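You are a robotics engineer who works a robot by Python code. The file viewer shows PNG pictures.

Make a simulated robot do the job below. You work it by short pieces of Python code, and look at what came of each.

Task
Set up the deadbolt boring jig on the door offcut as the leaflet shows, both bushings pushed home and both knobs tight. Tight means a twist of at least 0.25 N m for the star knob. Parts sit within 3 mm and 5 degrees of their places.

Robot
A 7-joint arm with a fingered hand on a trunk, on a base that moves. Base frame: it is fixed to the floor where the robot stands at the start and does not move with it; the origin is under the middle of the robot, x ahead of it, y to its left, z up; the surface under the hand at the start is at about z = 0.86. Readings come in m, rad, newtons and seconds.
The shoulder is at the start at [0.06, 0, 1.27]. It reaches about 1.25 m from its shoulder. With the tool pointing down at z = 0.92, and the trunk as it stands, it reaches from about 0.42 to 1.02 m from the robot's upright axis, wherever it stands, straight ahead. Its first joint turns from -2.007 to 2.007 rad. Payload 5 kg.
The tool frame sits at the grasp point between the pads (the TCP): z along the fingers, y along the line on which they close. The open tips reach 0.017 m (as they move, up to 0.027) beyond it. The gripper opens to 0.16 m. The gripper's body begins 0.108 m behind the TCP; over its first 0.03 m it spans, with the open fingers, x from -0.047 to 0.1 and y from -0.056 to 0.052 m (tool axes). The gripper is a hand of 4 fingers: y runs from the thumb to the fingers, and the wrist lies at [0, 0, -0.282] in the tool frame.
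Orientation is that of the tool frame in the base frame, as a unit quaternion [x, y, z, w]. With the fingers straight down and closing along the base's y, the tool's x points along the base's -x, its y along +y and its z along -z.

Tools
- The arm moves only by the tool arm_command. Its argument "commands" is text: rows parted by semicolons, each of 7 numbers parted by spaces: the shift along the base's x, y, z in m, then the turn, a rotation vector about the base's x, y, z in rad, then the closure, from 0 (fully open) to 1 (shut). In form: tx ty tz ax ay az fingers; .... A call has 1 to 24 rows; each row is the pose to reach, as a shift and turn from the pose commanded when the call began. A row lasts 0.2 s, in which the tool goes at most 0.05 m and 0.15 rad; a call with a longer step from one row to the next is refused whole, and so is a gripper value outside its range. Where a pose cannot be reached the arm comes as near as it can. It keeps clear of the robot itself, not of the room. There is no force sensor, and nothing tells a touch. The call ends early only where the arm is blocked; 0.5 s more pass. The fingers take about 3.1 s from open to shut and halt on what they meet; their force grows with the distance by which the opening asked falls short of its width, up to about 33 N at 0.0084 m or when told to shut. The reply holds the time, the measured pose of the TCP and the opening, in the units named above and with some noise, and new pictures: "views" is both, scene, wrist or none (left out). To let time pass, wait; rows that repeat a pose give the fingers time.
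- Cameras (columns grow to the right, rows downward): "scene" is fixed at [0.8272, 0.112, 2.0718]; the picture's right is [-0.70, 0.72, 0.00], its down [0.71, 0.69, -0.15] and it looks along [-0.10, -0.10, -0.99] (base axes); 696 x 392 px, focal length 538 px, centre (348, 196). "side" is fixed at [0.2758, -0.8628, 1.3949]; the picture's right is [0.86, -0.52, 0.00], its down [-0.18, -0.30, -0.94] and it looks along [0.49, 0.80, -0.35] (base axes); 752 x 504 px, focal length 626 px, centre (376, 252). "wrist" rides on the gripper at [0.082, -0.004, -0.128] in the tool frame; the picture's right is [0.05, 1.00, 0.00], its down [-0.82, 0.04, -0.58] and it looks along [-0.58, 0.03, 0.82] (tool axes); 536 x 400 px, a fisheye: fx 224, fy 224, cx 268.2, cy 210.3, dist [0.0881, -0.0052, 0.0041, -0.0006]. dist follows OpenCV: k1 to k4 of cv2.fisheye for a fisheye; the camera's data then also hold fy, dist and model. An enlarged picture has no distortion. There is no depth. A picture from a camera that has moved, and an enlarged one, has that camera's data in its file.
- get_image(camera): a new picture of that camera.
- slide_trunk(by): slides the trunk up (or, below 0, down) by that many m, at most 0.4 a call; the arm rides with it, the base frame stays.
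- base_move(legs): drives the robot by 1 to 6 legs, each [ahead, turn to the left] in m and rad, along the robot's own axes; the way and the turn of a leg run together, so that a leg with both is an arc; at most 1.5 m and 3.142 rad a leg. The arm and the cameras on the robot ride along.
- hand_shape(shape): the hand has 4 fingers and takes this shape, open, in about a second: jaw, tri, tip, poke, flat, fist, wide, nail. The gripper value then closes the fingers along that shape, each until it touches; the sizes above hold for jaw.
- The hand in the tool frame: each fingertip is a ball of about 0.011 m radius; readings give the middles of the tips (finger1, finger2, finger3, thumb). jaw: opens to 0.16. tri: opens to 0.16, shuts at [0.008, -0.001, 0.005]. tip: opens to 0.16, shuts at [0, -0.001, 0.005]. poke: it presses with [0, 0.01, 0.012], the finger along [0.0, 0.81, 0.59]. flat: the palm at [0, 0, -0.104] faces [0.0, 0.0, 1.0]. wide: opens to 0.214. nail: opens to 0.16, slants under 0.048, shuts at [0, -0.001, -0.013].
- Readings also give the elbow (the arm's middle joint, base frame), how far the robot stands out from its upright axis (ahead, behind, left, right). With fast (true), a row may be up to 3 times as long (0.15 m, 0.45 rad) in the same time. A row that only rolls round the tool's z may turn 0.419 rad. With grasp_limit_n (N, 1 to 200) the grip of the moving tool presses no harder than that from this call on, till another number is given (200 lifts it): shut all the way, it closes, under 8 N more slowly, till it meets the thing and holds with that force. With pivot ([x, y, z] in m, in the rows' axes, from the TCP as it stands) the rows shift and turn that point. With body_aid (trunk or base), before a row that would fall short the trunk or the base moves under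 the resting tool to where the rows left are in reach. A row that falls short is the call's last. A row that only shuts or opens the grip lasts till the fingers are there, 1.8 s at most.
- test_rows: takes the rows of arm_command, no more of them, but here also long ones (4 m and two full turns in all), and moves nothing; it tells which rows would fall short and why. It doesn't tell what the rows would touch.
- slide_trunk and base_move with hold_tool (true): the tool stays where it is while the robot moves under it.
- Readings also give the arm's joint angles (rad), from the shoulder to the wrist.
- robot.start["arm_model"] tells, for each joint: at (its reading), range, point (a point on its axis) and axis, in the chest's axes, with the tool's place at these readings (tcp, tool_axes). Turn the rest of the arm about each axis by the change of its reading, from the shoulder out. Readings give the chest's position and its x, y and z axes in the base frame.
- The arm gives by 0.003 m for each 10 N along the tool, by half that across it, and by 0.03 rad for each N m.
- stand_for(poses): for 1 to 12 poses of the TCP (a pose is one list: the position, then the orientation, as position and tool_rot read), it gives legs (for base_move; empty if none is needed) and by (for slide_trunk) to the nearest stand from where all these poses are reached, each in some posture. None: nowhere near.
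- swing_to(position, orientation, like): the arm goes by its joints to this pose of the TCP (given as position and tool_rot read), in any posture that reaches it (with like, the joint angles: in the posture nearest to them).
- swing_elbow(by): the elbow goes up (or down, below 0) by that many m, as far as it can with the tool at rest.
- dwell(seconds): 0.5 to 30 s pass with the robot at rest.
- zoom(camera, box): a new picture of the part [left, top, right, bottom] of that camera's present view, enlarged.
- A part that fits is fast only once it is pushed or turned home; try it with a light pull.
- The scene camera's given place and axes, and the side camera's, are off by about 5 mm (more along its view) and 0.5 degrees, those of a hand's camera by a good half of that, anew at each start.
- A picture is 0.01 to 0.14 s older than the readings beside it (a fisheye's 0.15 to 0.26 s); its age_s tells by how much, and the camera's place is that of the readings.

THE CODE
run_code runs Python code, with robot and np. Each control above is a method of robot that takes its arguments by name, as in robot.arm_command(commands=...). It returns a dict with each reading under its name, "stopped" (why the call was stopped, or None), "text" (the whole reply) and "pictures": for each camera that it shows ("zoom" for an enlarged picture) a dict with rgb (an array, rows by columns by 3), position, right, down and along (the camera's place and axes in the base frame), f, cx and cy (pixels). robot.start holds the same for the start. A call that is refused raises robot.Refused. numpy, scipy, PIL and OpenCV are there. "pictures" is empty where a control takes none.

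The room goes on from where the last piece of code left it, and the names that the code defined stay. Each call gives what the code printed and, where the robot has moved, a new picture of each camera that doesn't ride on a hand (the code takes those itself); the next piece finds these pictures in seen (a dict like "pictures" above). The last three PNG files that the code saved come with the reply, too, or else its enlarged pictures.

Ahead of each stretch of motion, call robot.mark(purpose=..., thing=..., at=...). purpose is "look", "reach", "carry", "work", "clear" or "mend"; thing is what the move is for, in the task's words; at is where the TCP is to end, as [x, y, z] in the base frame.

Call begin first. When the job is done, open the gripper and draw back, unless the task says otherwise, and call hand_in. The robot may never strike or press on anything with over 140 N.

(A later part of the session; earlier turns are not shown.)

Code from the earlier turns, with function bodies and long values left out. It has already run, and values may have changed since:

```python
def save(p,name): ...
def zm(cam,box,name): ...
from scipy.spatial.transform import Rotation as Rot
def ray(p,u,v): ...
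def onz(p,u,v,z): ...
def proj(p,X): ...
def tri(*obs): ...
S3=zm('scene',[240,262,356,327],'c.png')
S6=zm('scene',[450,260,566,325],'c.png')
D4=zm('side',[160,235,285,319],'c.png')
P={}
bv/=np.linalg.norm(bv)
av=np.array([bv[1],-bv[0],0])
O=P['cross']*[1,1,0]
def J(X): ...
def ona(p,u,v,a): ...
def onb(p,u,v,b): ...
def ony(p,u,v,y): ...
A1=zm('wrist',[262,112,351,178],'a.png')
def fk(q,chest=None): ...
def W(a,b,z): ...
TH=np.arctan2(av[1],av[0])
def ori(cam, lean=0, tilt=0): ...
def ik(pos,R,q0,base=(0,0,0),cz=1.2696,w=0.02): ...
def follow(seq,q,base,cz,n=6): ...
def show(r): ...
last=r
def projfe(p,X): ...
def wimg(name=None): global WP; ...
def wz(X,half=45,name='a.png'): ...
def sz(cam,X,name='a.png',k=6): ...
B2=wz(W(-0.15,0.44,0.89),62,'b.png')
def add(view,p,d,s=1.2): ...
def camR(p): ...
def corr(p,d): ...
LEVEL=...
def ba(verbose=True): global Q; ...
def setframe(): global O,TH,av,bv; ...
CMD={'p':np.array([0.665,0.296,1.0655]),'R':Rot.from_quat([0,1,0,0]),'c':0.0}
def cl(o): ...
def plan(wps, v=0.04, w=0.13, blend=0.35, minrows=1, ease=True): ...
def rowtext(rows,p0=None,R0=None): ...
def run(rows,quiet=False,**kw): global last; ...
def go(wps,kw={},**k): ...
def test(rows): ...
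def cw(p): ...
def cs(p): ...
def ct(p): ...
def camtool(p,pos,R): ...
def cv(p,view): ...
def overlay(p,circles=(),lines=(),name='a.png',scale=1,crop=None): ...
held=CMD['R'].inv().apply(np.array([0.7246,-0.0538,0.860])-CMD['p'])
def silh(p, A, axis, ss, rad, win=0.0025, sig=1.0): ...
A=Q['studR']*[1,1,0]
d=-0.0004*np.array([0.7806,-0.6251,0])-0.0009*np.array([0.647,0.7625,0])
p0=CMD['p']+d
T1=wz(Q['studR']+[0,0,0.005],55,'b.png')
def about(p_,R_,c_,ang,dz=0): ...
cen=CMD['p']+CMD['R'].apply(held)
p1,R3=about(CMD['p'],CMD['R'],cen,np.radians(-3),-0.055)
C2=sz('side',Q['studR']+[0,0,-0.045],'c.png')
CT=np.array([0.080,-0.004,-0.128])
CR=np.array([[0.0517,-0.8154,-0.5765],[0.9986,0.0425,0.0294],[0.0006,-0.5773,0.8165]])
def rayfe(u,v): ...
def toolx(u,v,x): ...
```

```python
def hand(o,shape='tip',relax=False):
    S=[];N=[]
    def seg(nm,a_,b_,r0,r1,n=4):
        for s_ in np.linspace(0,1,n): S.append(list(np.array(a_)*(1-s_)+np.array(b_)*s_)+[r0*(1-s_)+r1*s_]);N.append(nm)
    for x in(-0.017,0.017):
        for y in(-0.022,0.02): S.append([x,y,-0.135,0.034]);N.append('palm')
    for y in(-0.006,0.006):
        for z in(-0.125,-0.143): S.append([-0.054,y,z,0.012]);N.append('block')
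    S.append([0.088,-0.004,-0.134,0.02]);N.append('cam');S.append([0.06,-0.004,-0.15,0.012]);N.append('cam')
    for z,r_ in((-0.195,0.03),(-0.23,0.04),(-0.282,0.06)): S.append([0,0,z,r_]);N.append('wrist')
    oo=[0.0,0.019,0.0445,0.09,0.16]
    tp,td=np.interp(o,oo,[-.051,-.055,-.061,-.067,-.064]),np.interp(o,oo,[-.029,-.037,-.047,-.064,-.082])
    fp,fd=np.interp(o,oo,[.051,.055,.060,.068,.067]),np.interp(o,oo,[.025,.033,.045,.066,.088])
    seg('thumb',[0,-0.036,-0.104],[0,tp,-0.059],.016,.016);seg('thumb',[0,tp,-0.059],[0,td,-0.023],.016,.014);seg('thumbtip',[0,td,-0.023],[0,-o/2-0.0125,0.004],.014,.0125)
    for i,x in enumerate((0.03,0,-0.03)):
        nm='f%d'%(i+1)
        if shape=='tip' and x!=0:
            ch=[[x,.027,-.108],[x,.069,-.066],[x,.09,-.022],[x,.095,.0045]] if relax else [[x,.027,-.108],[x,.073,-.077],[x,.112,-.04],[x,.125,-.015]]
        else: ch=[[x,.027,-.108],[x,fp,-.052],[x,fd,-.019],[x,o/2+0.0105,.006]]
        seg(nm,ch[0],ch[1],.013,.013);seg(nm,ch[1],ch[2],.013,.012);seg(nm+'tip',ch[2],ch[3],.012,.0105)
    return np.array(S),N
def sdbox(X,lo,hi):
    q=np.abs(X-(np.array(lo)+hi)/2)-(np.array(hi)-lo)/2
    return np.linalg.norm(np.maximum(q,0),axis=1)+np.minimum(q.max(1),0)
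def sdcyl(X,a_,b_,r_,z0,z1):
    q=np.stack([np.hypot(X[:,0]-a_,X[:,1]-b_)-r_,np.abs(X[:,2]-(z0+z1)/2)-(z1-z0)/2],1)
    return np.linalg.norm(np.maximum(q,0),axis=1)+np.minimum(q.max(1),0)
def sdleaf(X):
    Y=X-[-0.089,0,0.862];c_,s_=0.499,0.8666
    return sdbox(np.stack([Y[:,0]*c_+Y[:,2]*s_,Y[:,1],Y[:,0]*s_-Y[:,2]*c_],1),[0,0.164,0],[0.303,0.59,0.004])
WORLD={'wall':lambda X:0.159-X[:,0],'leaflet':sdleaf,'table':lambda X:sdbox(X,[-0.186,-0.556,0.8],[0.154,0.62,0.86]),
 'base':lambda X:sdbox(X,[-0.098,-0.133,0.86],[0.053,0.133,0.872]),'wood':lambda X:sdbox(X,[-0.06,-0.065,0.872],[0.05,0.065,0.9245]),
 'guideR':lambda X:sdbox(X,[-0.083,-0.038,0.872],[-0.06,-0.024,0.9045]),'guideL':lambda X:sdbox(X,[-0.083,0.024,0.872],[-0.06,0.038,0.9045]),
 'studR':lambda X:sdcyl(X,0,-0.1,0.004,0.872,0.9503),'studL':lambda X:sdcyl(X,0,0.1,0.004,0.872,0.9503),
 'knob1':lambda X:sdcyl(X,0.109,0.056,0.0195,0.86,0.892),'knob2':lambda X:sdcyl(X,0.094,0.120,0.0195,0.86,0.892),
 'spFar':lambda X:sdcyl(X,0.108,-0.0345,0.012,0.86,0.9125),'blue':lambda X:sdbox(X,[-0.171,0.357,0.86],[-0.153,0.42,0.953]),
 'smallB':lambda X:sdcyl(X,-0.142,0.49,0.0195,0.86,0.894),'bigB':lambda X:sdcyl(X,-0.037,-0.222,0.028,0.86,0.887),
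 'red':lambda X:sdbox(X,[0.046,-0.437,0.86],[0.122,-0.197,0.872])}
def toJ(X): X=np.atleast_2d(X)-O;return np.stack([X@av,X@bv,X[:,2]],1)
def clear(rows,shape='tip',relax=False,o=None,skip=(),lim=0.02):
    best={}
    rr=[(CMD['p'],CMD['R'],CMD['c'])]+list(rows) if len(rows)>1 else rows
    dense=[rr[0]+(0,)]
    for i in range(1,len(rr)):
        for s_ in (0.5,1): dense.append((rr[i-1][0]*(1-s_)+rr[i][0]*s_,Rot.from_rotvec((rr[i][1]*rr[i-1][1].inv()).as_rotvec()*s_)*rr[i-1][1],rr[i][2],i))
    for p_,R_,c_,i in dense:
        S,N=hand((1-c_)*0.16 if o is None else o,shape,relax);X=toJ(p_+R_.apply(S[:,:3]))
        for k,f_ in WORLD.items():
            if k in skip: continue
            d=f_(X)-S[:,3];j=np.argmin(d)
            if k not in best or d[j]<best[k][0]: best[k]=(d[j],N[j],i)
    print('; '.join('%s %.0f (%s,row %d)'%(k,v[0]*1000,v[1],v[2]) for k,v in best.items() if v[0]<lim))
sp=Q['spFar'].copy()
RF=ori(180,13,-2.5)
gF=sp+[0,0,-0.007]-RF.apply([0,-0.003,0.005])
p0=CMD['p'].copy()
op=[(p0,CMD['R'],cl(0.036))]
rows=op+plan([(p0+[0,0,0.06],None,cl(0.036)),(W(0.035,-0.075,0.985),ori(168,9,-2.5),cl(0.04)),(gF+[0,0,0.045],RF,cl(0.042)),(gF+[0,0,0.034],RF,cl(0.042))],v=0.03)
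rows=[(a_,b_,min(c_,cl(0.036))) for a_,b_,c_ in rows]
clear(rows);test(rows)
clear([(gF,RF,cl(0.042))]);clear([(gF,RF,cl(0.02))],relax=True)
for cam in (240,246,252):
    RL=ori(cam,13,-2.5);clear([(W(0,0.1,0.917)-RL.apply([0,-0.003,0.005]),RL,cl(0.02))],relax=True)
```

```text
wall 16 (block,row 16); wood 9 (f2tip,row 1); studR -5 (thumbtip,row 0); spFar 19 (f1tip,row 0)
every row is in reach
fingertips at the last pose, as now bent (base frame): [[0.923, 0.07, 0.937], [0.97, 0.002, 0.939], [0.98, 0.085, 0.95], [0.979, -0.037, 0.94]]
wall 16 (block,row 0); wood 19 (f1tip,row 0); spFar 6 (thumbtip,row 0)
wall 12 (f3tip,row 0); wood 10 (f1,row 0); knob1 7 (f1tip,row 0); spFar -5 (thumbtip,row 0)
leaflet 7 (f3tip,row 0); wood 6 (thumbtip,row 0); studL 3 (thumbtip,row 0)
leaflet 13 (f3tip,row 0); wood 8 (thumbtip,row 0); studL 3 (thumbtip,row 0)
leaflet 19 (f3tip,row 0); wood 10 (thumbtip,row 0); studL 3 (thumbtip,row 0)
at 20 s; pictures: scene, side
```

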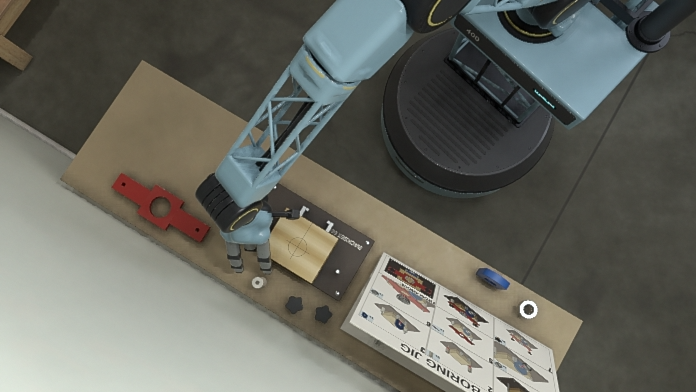

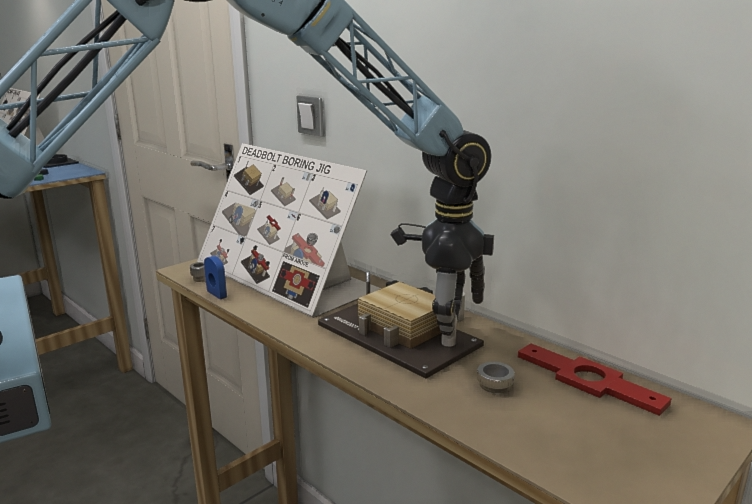

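```python
robot.mark(purpose='clear',thing='spacer on the right stud',at=list(p0+[0,0,0.055]))
r=run(op+plan([(p0+[0,0,0.055],None,None)],v=0.025) and op+[(a_,b_,cl(0.036)) for a_,b_,c_ in plan([(p0+[0,0,0.055],None,None)],v=0.025)])
robot.mark(purpose='reach',thing='far spacer',at=list(gF))
rows=plan([(W(0.035,-0.075,0.985),ori(168,9,-2.5),cl(0.04)),(gF+[0,0,0.045],RF,cl(0.042)),(gF+[0,0,0.034],RF,cl(0.042))],v=0.03)
clear(rows)
r=run(rows+[rows[-1]]);print(r['fingertips'])
wimg('a.png')
T1=wz(sp+[0,0,0.012],70,'b.png')
C2=sz('side',sp+[0,0,0.01],'c.png')
print(proj(cw(T1),sp),proj(cs(C2),sp))
```

```text
t 22.1 rows 5 cmdJ [ 0.0004 -0.0997  0.9757] err mm [-2.   1.4 -3.3] mrad [0.5 0.1 0.8] open 0.037 q [0.237, 0.635, 0.117, 1.583, -0.045, 0.899, -0.819] stopped None
wall 16 (block,row 12); studR 13 (thumbtip,row 4)
t 25.1 rows 13 cmdJ [ 0.1067 -0.0318  0.9446] err mm [-0.2 -0.7 -0.9] mrad [ 2.8  2.3 -2. ] open 0.0413 q [0.319, 0.768, 0.407, 1.492, -0.26, 0.733, -1.677] stopped None
[[0.0303, 0.1231, -0.0155], [-0.0005, 0.0306, 0.0061], [-0.0301, 0.1226, -0.0128], [-0.0006, -0.0331, 0.0041]]
[[265.689  251.6521]] [[366.8382 296.5364]]
at 25 s; pictures: scene, side, a.png, b.png, c.png
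```

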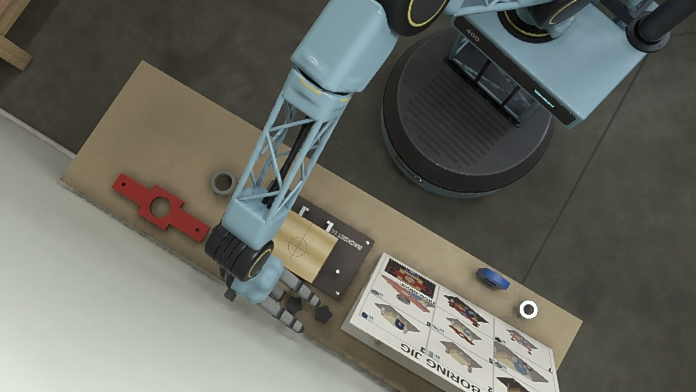

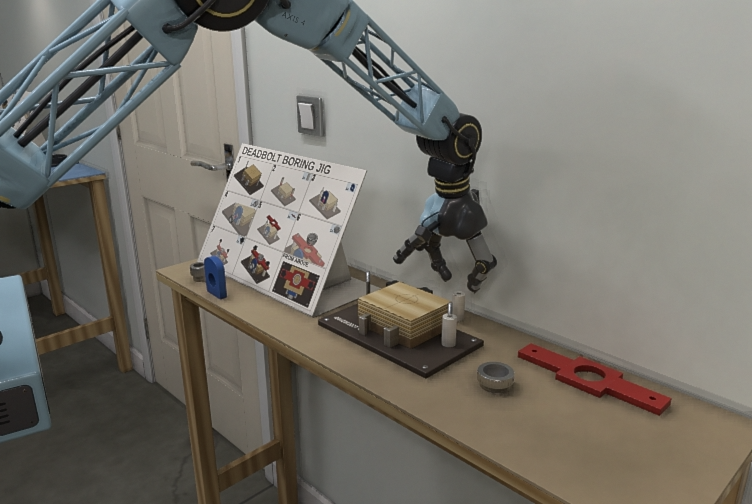

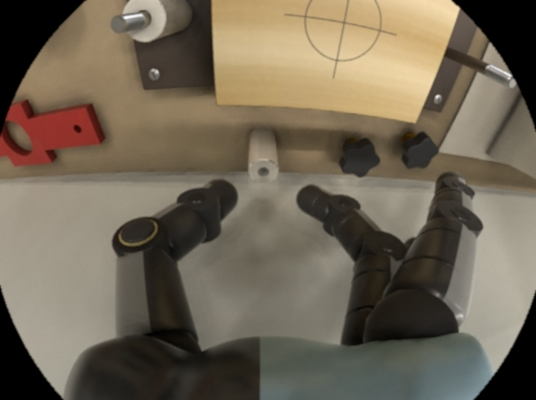

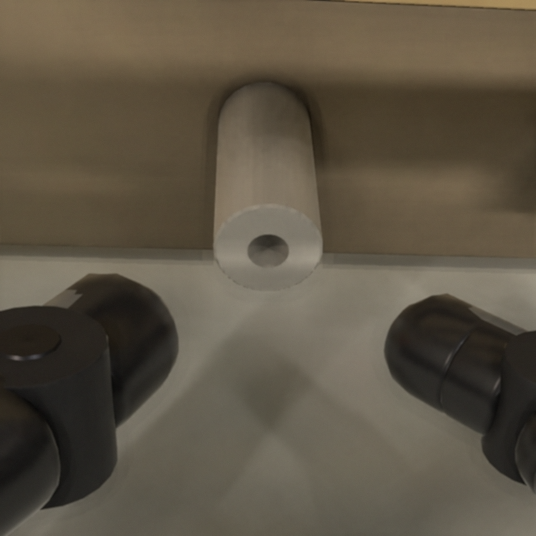

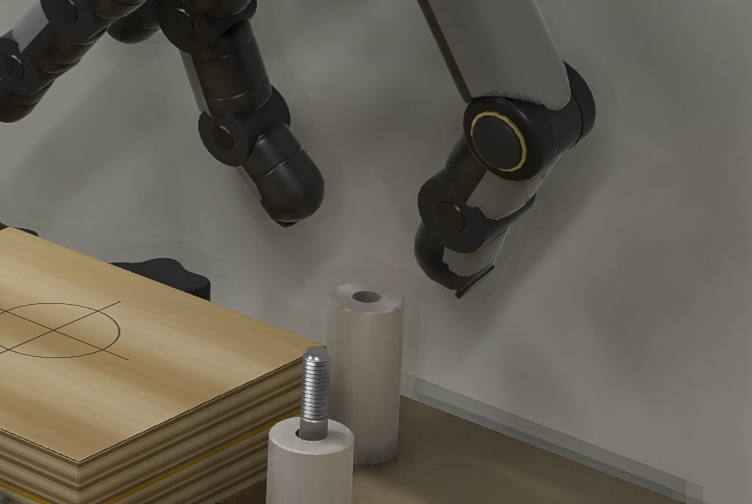

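```python
g=gF+bv*(-0.0005)
rows=plan([(g,None,None)],v=0.012)
rows.append((g,CMD['R'],1.0))
r=run(rows,grasp_limit_n=10);print(r['fingertips'])
wimg()
T1=wz(CMD['p'],60,'a.png')
C2=sz('side',sp+[0,0,-0.01],'b.png')
print(proj(cs(C2),sp),proj(cw(T1),sp))
for nm,p_ in (('side',cs(C2)),('wrist',cw(T1))):
    n,o=silh(p_,sp*[1,1,0],[0,0,1],[0.864,0.868,0.872,0.876,0.88,0.885,0.89],0.012,0.004);print(nm,n);print(o.T)
```

```text
t 28.1 rows 5 cmdJ [ 0.1067 -0.0323  0.9106] err mm [ 0.7 -1.   1.2] mrad [ 2.8  2.3 -2. ] open 0.0195 q [0.312, 0.805, 0.393, 1.504, -0.272, 0.682, -1.67] stopped None
[[0.03, 0.1097, -0.0029], [0.0, 0.0179, 0.0053], [-0.0298, 0.1088, -0.0018], [-0.0001, -0.022, 0.0042]]
[[369.8984 242.6186]] [[251.7913 294.1138]]
side [ 0.772  -0.6357  0.    ]
[[ 0.864  0.868  0.872  0.876  0.88   0.885  0.89 ]
 [ 0.44   0.4   -2.    -1.92  -0.08  -2.08  -3.08 ]
 [21.68  21.92  26.88  26.72  30.72  26.4   22.16 ]]
wrist [-0.3021  0.9533 -0.    ]
[[ 0.864  0.868  0.872  0.876  0.88   0.885  0.89 ]
 [ 0.76   0.72   0.76   0.72   0.72   0.68   0.64 ]
 [23.92  24.    24.08  24.16  24.    24.08  24.16 ]]
at 28 s; pictures: scene, side, a.png, b.png
```

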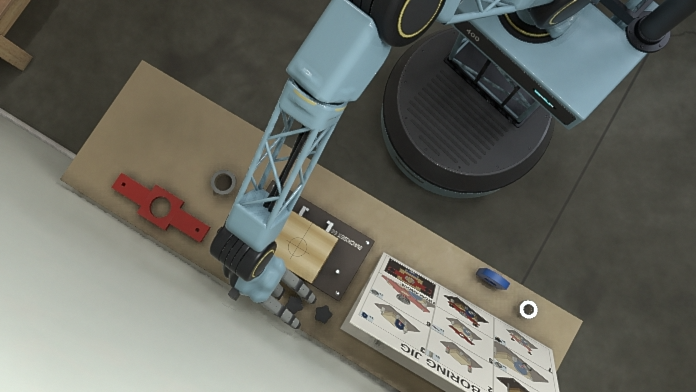

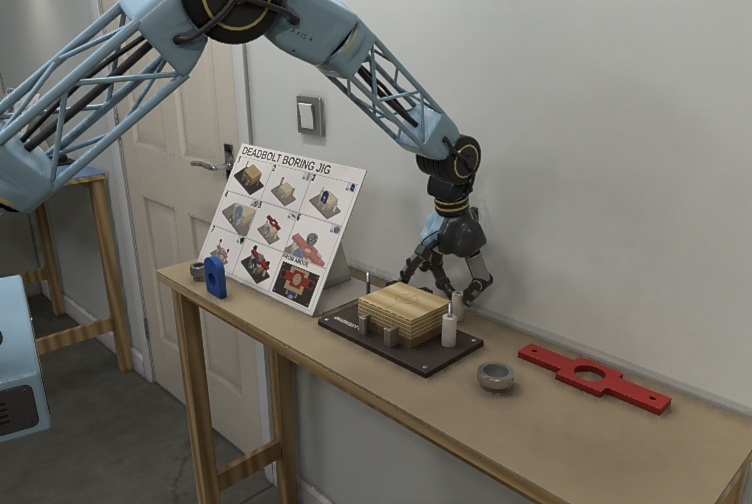

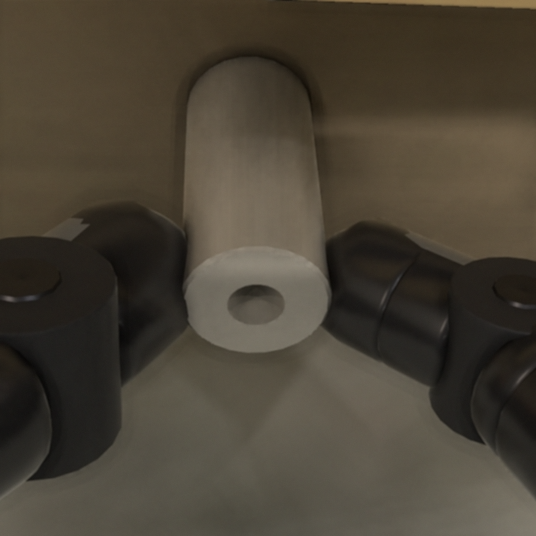

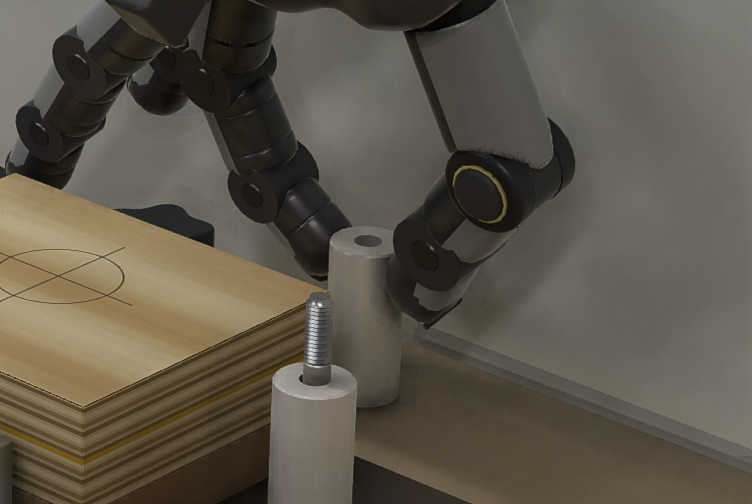

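```python
def meas(): return np.array(last['position']),Rot.from_quat(last['tool_rot'])
pm,Rm=meas()
held=CMD['R'].inv().apply(sp*[1,1,0]+bv*0.0007+[0,0,0.8603]-pm);print(held)
RL=ori(246,13,-2.5)
tgt=Q['studL']+[0,0,0.007]-RL.apply(held)
p0=CMD['p'].copy()
rows=plan([(p0+[0,0,0.03],None,None),(p0+[0,0,0.095]-av*0.015,ori(192,13,-2.5),None),(W(0.015,0.055,1.02),ori(238,13,-2.5),None),(tgt+[0,0,0.008],RL,None),(tgt,RL,None)],v=0.03)
clear(rows,relax=True,o=0.02,skip=('spFar',));test(rows+[(tgt-[0,0,0.085],RL,1.0)])
print([np.round(J(a_+b_.apply(held)),3) for a_,b_,c_ in rows])
```

```text
[ 0.0109 -0.0026  0.0503]
wall 12 (f3tip,row 0); wood 10 (f1,row 0); knob1 7 (f1tip,row 0)
every row is in reach
fingertips at the last pose, as now bent (base frame): [[0.726, 0.078, 0.925], [0.821, 0.093, 0.918], [0.737, 0.136, 0.937], [0.86, 0.086, 0.919]]
[array([ 0.107, -0.033,  0.875]), array([ 0.104, -0.033,  0.902]), array([ 0.098, -0.033,  0.93 ]), array([ 0.09 , -0.029,  0.95 ]), array([ 0.08 , -0.018,  0.956]), array([ 0.068, -0.004,  0.959]), array([0.056, 0.009, 0.961]), array([0.045, 0.022, 0.963]), array([0.033, 0.036, 0.965]), array([0.021, 0.049, 0.967]), array([0.011, 0.069, 0.967]), array([0.002, 0.096, 0.965]), array([0.   , 0.1  , 0.957])]
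at 28 s; pictures: scene, side
```

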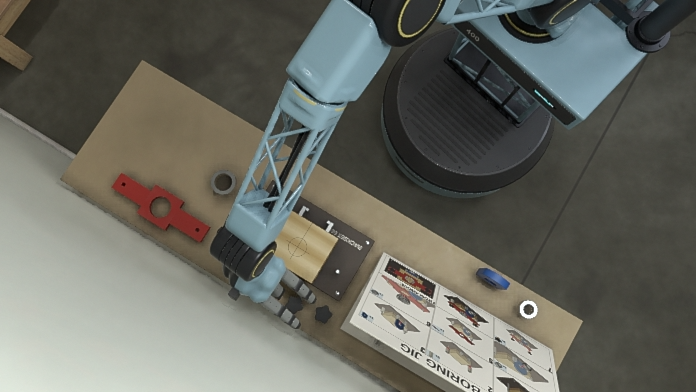

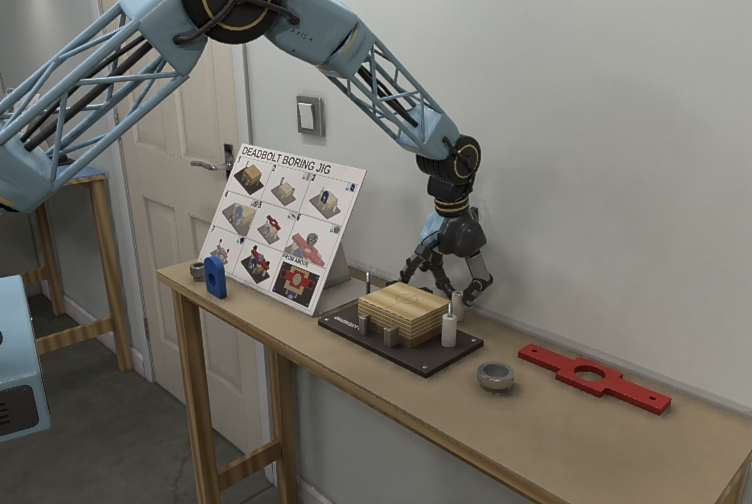

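```python
robot.mark(purpose='carry',thing='spacer onto the left stud',at=list(tgt-[0,0,0.085]))
r=run(rows+[rows[-1]]);print(r['fingertips'])
wimg('a.png')
T1=wz(Q['studL']+[0,0,0.0],70,'b.png')
C2=sz('side',Q['studL']+[0,0,0.015],'c.png')
A=Q['studL']*[1,1,0]
for nm,p_ in (('side',cs(C2)),('wrist',cw(T1))):
    n,o=silh(p_,A,[0,0,1],[0.92,0.925,0.93,0.935,0.94,0.945] if nm=='side' else [0.885,0.9,0.91,0.92,0.925,0.93,0.935],0.004,0.002);print(nm,'stud',n);print(o.T)
    n,o=silh(p_,A,[0,0,1],[0.958,0.961,0.964,0.968,0.972,0.976,0.98,0.99],0.012,0.004);print(nm,'spacer');print(o.T)
```

```text
t 31.6 rows 14 cmdJ [-0.0007  0.0996  1.0084] err mm [-1.8  1.1  1.3] mrad [ 1.1 -1.3  4.1] open 0.0195 q [0.545, 0.677, 0.831, 1.702, -0.312, 0.93, -2.623] stopped None
[[0.0304, 0.0948, 0.0041], [0.0, 0.0179, 0.0053], [-0.0301, 0.1001, 0.0027], [-0.0001, -0.022, 0.0042]]
side stud [ 0.8619 -0.507   0.    ]
[[ 0.92   0.925  0.93   0.935  0.94   0.945]
 [ 0.08  -0.02  -0.14   0.72   0.62  -0.52 ]
 [ 7.52   7.8    4.28   6.4    6.04   6.88 ]]
side spacer
[[ 0.958  0.961  0.964  0.968  0.972  0.976  0.98   0.99 ]
 [ 1.32   1.2    1.04   1.04   1.12   1.12   1.2   -1.24 ]
 [22.96  23.68  24.    24.    24.    24.    24.    28.88 ]]
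wrist stud [-0.9954  0.096  -0.    ]
[[0.885 0.9   0.91  0.92  0.925 0.93  0.935]
 [1.4   1.26  1.38  1.44  0.48  0.58  0.46 ]
 [7.2   7.64  7.56  7.68  5.12  5.48  5.64 ]]
wrist spacer
[[ 0.958  0.961  0.964  0.968  0.972  0.976  0.98   0.99 ]
 [-0.48  -0.4   -0.48  -0.4   -0.36  -0.36  -0.4   -0.52 ]
 [23.52  23.68  23.84  23.84  23.76  23.6   23.68  23.6  ]]
at 32 s; pictures: scene, side, a.png, b.png, c.png
```

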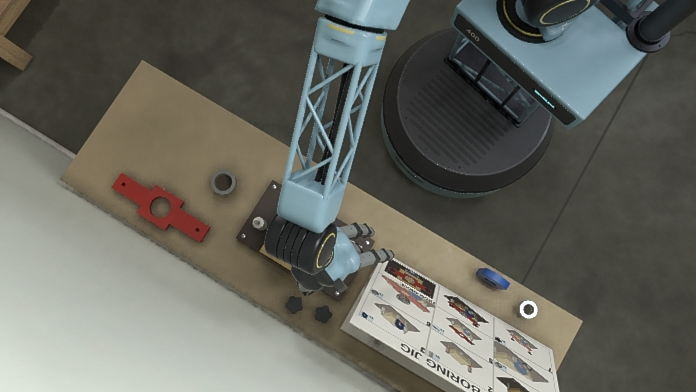

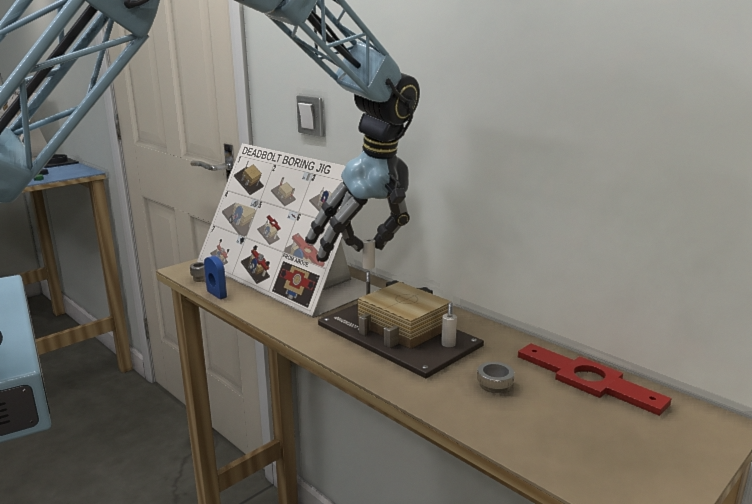

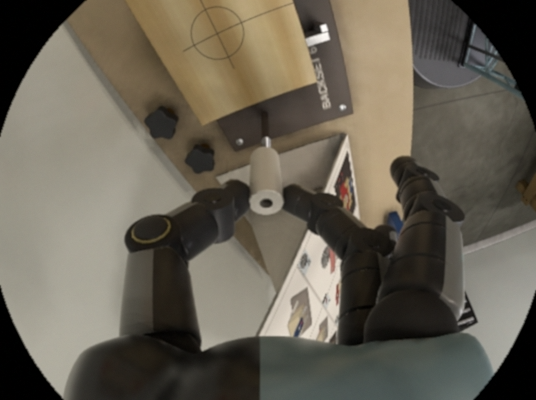

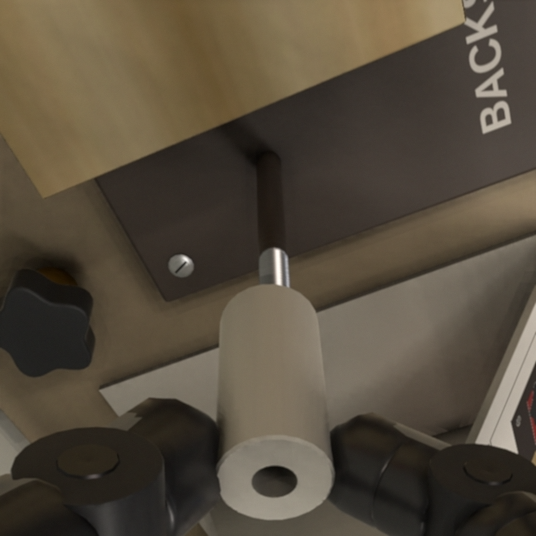

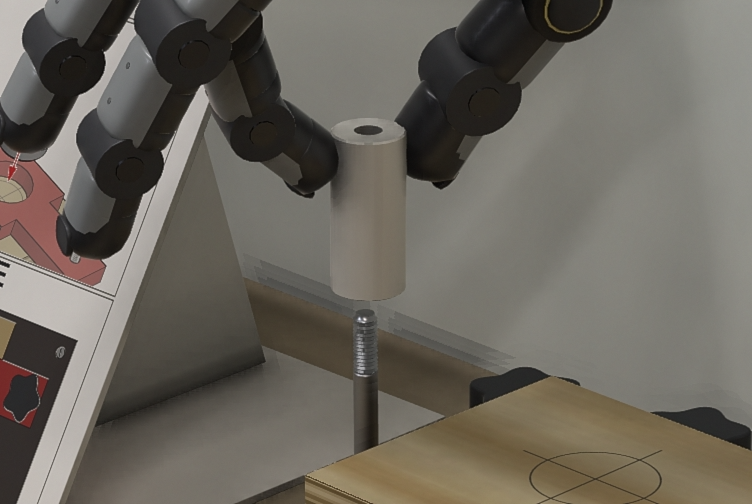

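```python
T2=wz(W(-0.02,0.03,0.92),95,'a.png')
print(proj(cw(T2),[Q['cross'],Q['wood_fl'],Q['wood_bl'],Q['line_front'],Q['screw_fl']]))
overlay(cw(T2),[(Q[k],0.001,'red') for k in ('cross','wood_fl','wood_bl','line_front','screw_fl')],name='b.png',scale=2)
```

```text
[[178.1985 151.1536]
 [404.9503 296.4233]
 [159.891  394.9765]
 [363.797   46.7525]
 [457.031  356.9543]]
at 32 s; pictures: a.png, b.png
```

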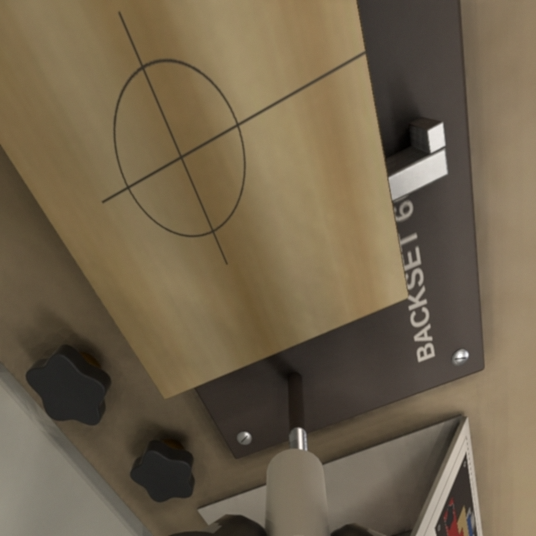

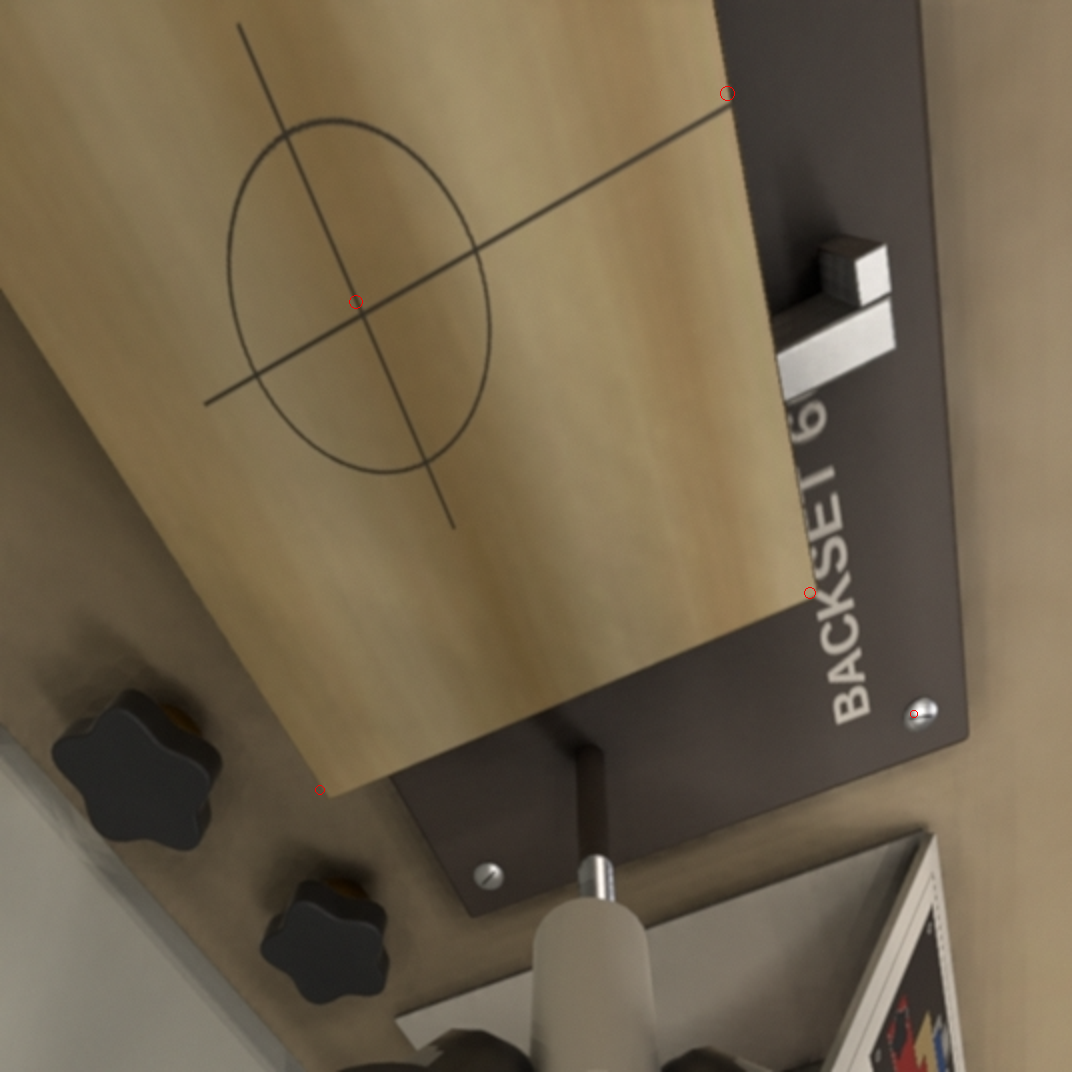

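```python
P.update(Q)
P['screw_bl']=W(0.043,0.123,0.8727);P['h2top']=W(0,0.1,1.01);LEVEL[1].append('screw_bl')
add('scene',S3,{'screw_bl':(582.5,190.5)})
add('w4',T2,{'cross':(181,157),'wood_fl':(407.5,299),'wood_bl':(164.5,398.5),'line_front':(365.5,52.5),'screw_fl':(460.5,356.5),'screw_bl':(244,438.5)},0.8)
add('w4',T1,{'h2top':(274.5,481),'screw_bl':(181,266),'wood_bl':(45.5,197.5),'wood_fl':(465,22)},0.8)
add('side',C2,{'h2top':(368,130.5),'wood_bl':(552,376.5),'wood_fl':(305,478)},0.8)
s=ba();setframe();print(J(Q['h2top']),Q['h2top']-Q['studL'],Q['studL'],O,np.degrees(TH))
A=Q['studL']*[1,1,0]
for nm,p_ in (('side',cs(C2)),('wrist',cv(T1,'w4'))):
    n,o=silh(p_,A,[0,0,1],[0.92,0.925,0.93] if nm=='side' else [0.885,0.9,0.91,0.92],0.004,0.002);print(nm,'stud',n);print(o.T)
    n,o=silh(p_,A,[0,0,1],[0.961,0.964,0.968,0.972,0.976,0.98,0.99],0.012,0.004);print(nm,'spacer');print(o.T)
def circ(C_,r_,axis=(0,0,1),n=48):
    axis=np.array(axis,float);e1=np.cross(axis,[0.3,0.5,0.8]);e1/=np.linalg.norm(e1);e2=np.cross(axis,e1);t=np.linspace(0,2*np.pi,n+1)
    return np.array(C_)+r_*(np.outer(np.cos(t),e1)+np.outer(np.sin(t),e2))
ht=Q['h2top']
overlay(cv(T1,'w4'),lines=[(circ(ht,0.012),'red'),(circ(ht-[0,0,0.052],0.012),'red')],name='a.png',scale=2,crop=(180,230,380,536))
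overlay(cs(C2),lines=[(circ(ht,0.012),'red'),(circ(ht-[0,0,0.052],0.012),'red')],name='b.png',scale=2,crop=(280,100,460,400))
```

```text
mount [ 0.7305 -0.7553 -1.7792] [5.4581 0.3622 0.2842]
scene [ 0.4942 -1.3819  2.7872] [-0.6636 -3.382  -2.8184]
side [3.7806 1.0088 4.9888] [ 5.6118 -1.1821  3.7328]
w0 [ 0.5082  0.3428 -1.1529] [-1.0094  0.2123 -0.3666]
w1 [-1.2268 -0.0169  0.8849] [ 0.907   1.7803 -0.8913]
w3 [ 0.5983 -0.5283  0.2778] [ 1.1335  0.8075 -0.8405]
w4 [-0.0197  0.1305 -0.1834] [-0.2302 -3.3585  2.4723]
rms 0.5142062856112352 [('w1', 'wood_fl', array([-2.2, -0.6]))]
[0.0021 0.1    1.0112] [0.0021 0.0005 0.0611] [0.8381 0.0891 0.9501] [ 0.8612 -0.0081  0.    ] 13.348663431934481
side stud [ 0.8628 -0.5056  0.    ]
[[ 0.92   0.925  0.93 ]
 [ 0.08  -0.12  -0.4  ]
 [ 7.52   8.     4.8  ]]
side spacer
[[ 0.961  0.964  0.968  0.972  0.976  0.98   0.99 ]
 [ 1.16   1.08   1.08   1.12   1.12   1.2   -1.2  ]
 [23.76  23.92  24.08  24.    24.    24.    28.96 ]]
wrist stud [-0.996   0.0897 -0.    ]
[[ 0.885  0.9    0.91   0.92 ]
 [-0.22  -0.34  -0.14  -0.22 ]
 [ 7.72   7.8    7.88   7.64 ]]
wrist spacer
[[ 0.961  0.964  0.968  0.972  0.976  0.98   0.99 ]
 [-1.96  -1.96  -2.72  -1.88  -1.84  -1.96  -2.   ]
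 [24.08  24.08  25.6   23.92  23.84  23.92  23.84 ]]
at 32 s; pictures: a.png, b.png
```

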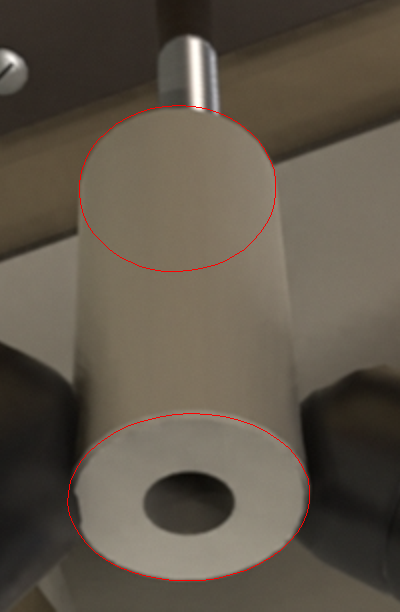

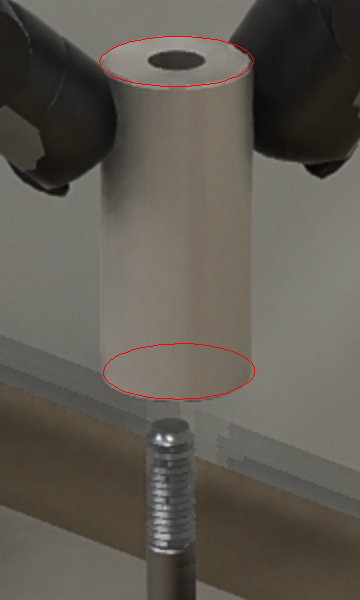

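```python
p0=CMD['p']+[-0.0018,-0.0007,0]
r=run([(p0+[0,0,-z],CMD['R'],1.0) for z in (0.002,0.005,0.0075,0.0075)])
def chk(A,zs_side,zs_wr,zp,rad=0.012,zc=None):
    global T1,C2
    wimg()
    T1=wz(A+[0,0,zc or 0.95],60,'b.png');C2=sz('side',A+[0,0,(zc or 0.95)+0.012],'c.png')
    for nm,p_,zs in (('side',cs(C2),zs_side),('wrist',cw(T1),zs_wr)):
        n,o=silh(p_,A,[0,0,1],zs,0.004,0.003);print(nm,'stud',n,o[:,1],o[:,2])
        n,o=silh(p_,A,[0,0,1],zp,rad,0.004);print(nm,'part',o[:,1],o[:,2])
chk(A,[0.92,0.923,0.926],[0.885,0.9,0.91,0.92],[0.955,0.958,0.961,0.964,0.968,0.972])
```

```text
t 32.4 rows 4 cmdJ [-0.0015  0.0989  1.0009] err mm [-0.1  1.7 -0.5] mrad [4.1 1.5 1.6] open 0.0195 q [0.545, 0.682, 0.826, 1.712, -0.318, 0.916, -2.623] stopped None
side stud [ 0.8628 -0.5056  0.    ] [ 0.   -0.09 -0.03] [8.   7.94 7.82]
side part [0.64 0.72 0.88 0.92 0.6  0.68] [24.   23.84 23.04 22.96 23.6  23.6 ]
wrist stud [-0.9922  0.1248 -0.    ] [2.91 3.   3.   1.11] [7.82 8.   8.   4.22]
wrist part [2.48 2.52 2.   2.52 2.56 2.56] [24.48 24.4  25.44 24.4  24.48 24.32]
at 32 s; pictures: scene, side, b.png, c.png
```

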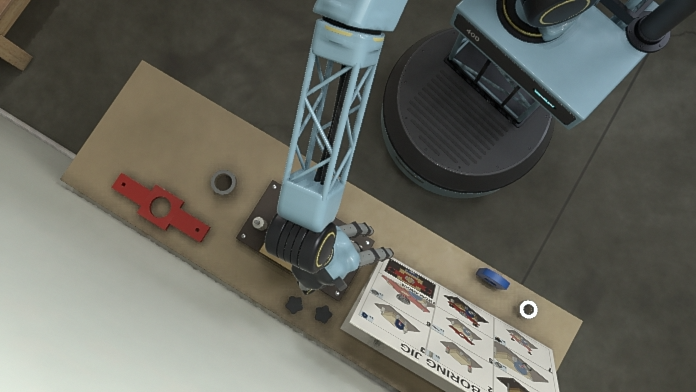

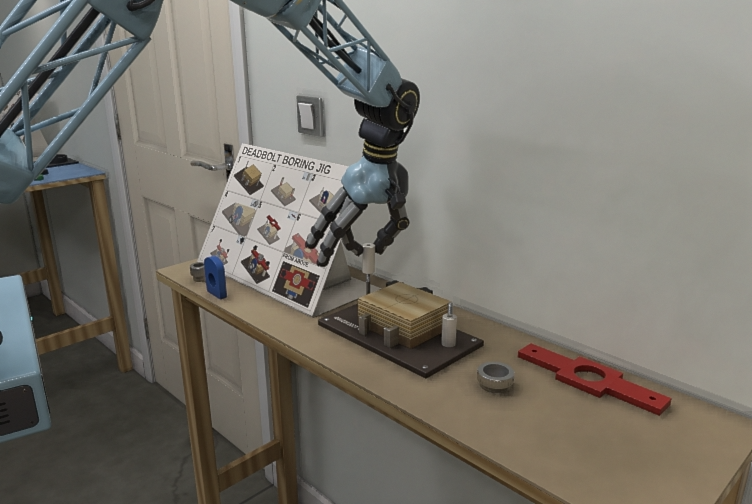

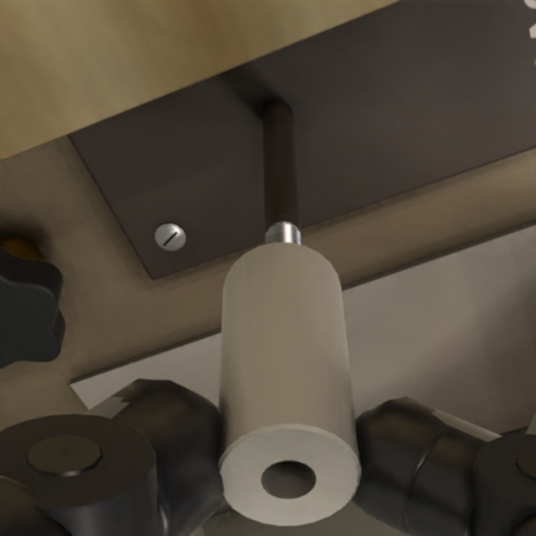

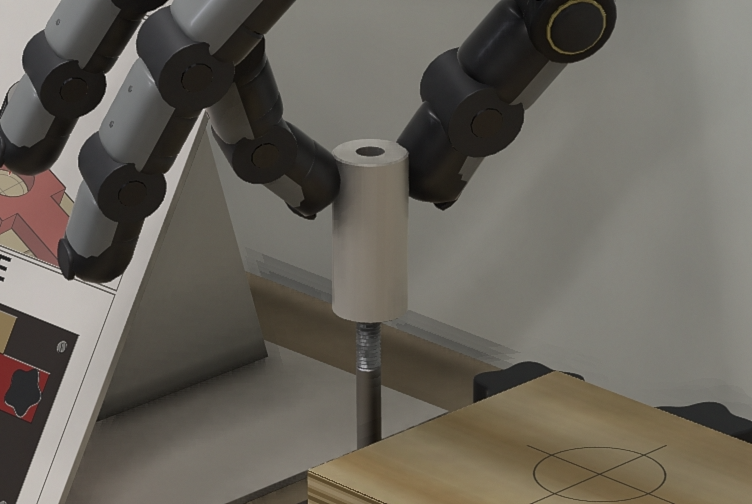

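```python
p0=CMD['p']+[-0.0005,0.0003,0]
r=run([(p0+[0,0,-z],CMD['R'],1.0) for z in (0.001,0.003,0.006,0.009,0.013)])
chk(A,[0.92,0.923,0.926],[0.885,0.9,0.91],[0.942,0.946,0.95,0.955,0.96,0.97])
```

```text
t 33.7 rows 5 cmdJ [-0.002   0.0994  0.9879] err mm [-0.8  0.1  1. ] mrad [4.1 1.5 1.6] open 0.0195 q [0.541, 0.696, 0.817, 1.721, -0.328, 0.895, -2.62] stopped None
side stud [ 0.8628 -0.5056  0.    ] [-0.06 -0.09 -0.12] [7.88 7.94 7.64]
side part [0.12 0.12 0.2  0.36 0.32 0.84] [23.76 23.76 23.76 23.92 24.16 23.92]
wrist stud [-0.994   0.1096 -0.    ] [1.05 1.02 0.9 ] [7.58 7.88 7.76]
wrist part [0.72 0.8  0.76 0.88 0.56 1.72] [24.64 24.64 24.72 24.48 24.16 22.64]
at 34 s; pictures: scene, side, b.png, c.png
```

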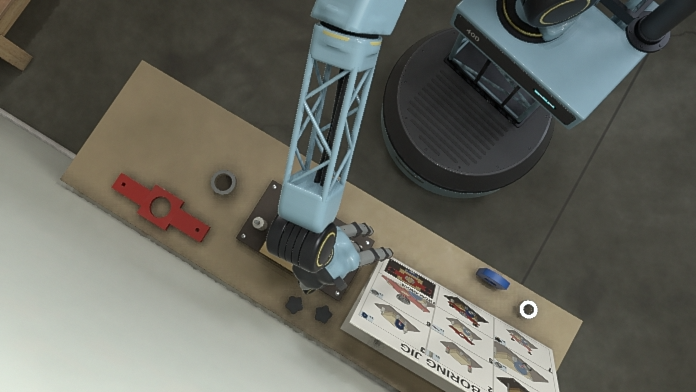

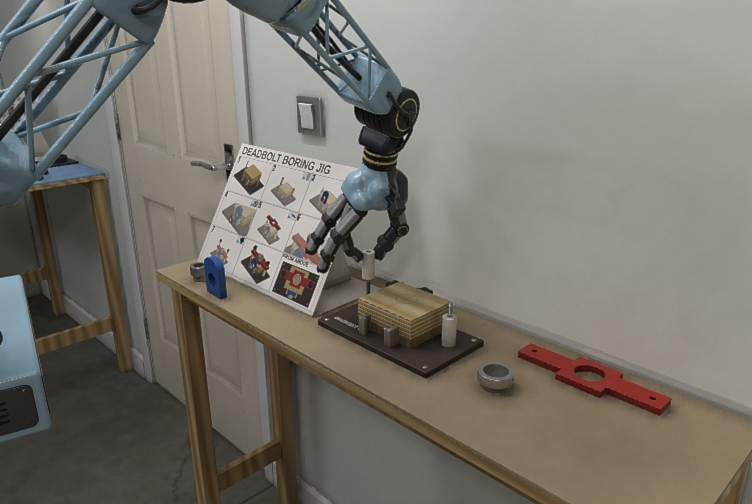

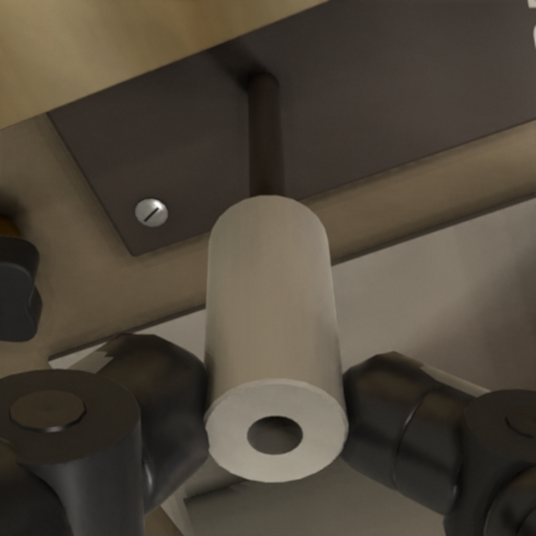

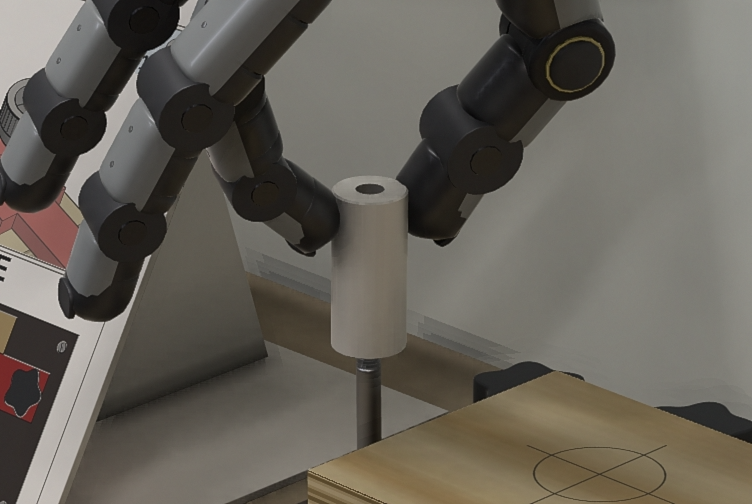

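```python
rows=plan([(CMD['p']+[0,0,-0.058],None,None),(CMD['p']+[0,0,-0.066],None,None)],v=0.011)
clear(rows,relax=True,o=0.02)
r=run(rows)
C2=sz('side',A+[0,0,0.92],'c.png');print(proj(cs(C2),A+[0,0,0.9245]))
for k,o in {'bl_fr':[(cs(D4),363,387),(cv(A1,'w0'),53,206),(ct(S6),174,51),(cv(B2,'w1'),22,316)],'bl_fl':[(cs(D4),283,338),(cv(A1,'w0'),210,187),(cv(B2,'w1'),158,297)],'bl_br':[(cs(D4),403,377),(ct(S6),153,86)],'bl_hole':[(cs(D4),313,270),(cv(A1,'w0'),137,221),(cv(B2,'w1'),99,314.5)]}.items():
    X,rr=tri(*o);print(k,J(X),np.round(rr,4))
print(J(Q['smallB']))
```

```text
leaflet 12 (f3tip,row 7); wood 7 (thumbtip,row 7); studL 4 (thumbtip,row 4)
t 35.5 rows 7 cmdJ [-0.002   0.0994  0.9219] err mm [-0.1  1.   0.8] mrad [4.1 1.5 1.6] open 0.0199 q [0.504, 0.773, 0.764, 1.749, -0.384, 0.796, -2.599] stopped None
[[368.5749 256.9358]]
bl_fr [-0.1678  0.3632  0.8612] [0.0004 0.0005 0.0004 0.0001]
bl_fl [-0.1641  0.4223  0.8601] [0.0003 0.0005 0.0002]
bl_br [-0.1524  0.3633  0.86  ] [0.0001 0.0001]
bl_hole [-0.1664  0.3924  0.8954] [0.0001 0.0002 0.0002]
[-0.1415  0.4896  0.8952]
at 35 s; pictures: scene, side, c.png
```

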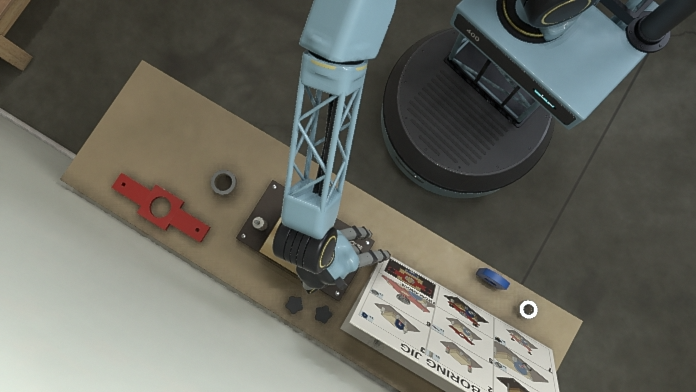

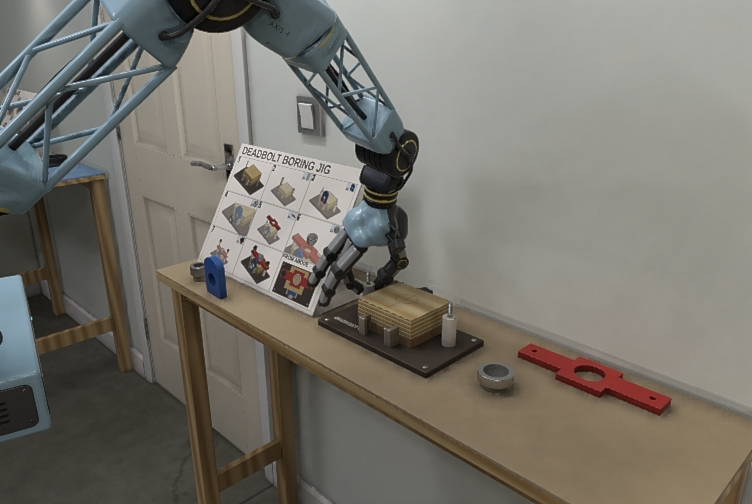

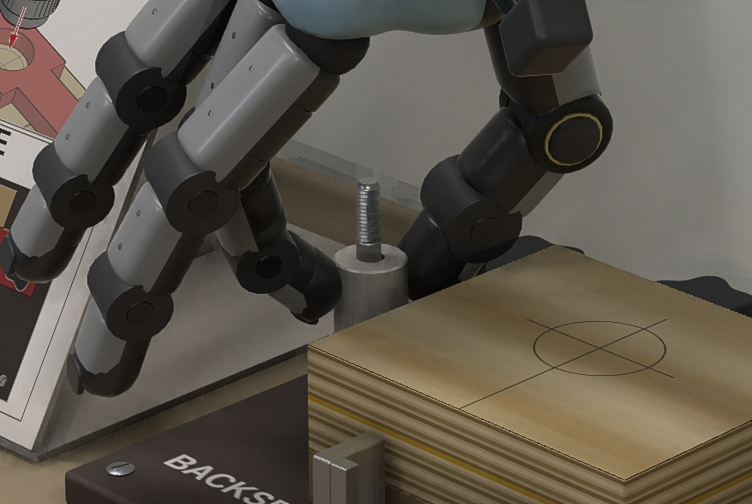

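```python
def blue_lines(c_,R_,h=0.09,w=0.06,t=0.016,hz=0.035,hr=0.015,rt=None):
    # c_: bottom centre; R_: axes x = thickness (away), y = width, z = up
    rt=rt or w/2;L=[]
    th=np.linspace(0,np.pi,25)
    prof=[(w/2,0)]+[((w/2)*np.cos(x),h-rt+rt*np.sin(x)) for x in th]+[(-w/2,0),(w/2,0)]
    for x in(-t/2,t/2):
        L.append((c_+R_.apply([[x,y,z] for y,z in prof]),'red' if x<0 else 'yellow'))
    L.append((circ(c_+R_.apply([-t/2,0,hz]),hr,R_.apply([1,0,0])),'red'))
    return L
cb=W(-0.1580,0.3922,0.860);Rb=Rot.from_euler('z',TH+np.radians(-3.6))
overlay(cs(D4),lines=blue_lines(cb,Rb),name='a.png',scale=2,crop=(230,100,440,410))
overlay(cv(A1,'w0'),lines=blue_lines(cb,Rb),name='b.png',scale=2,crop=(20,160,280,340))
overlay(ct(S6),lines=blue_lines(cb,Rb),name='c.png',scale=2,crop=(130,20,390,200))
```

```text
at 35 s; pictures: a.png, b.png, c.png
```

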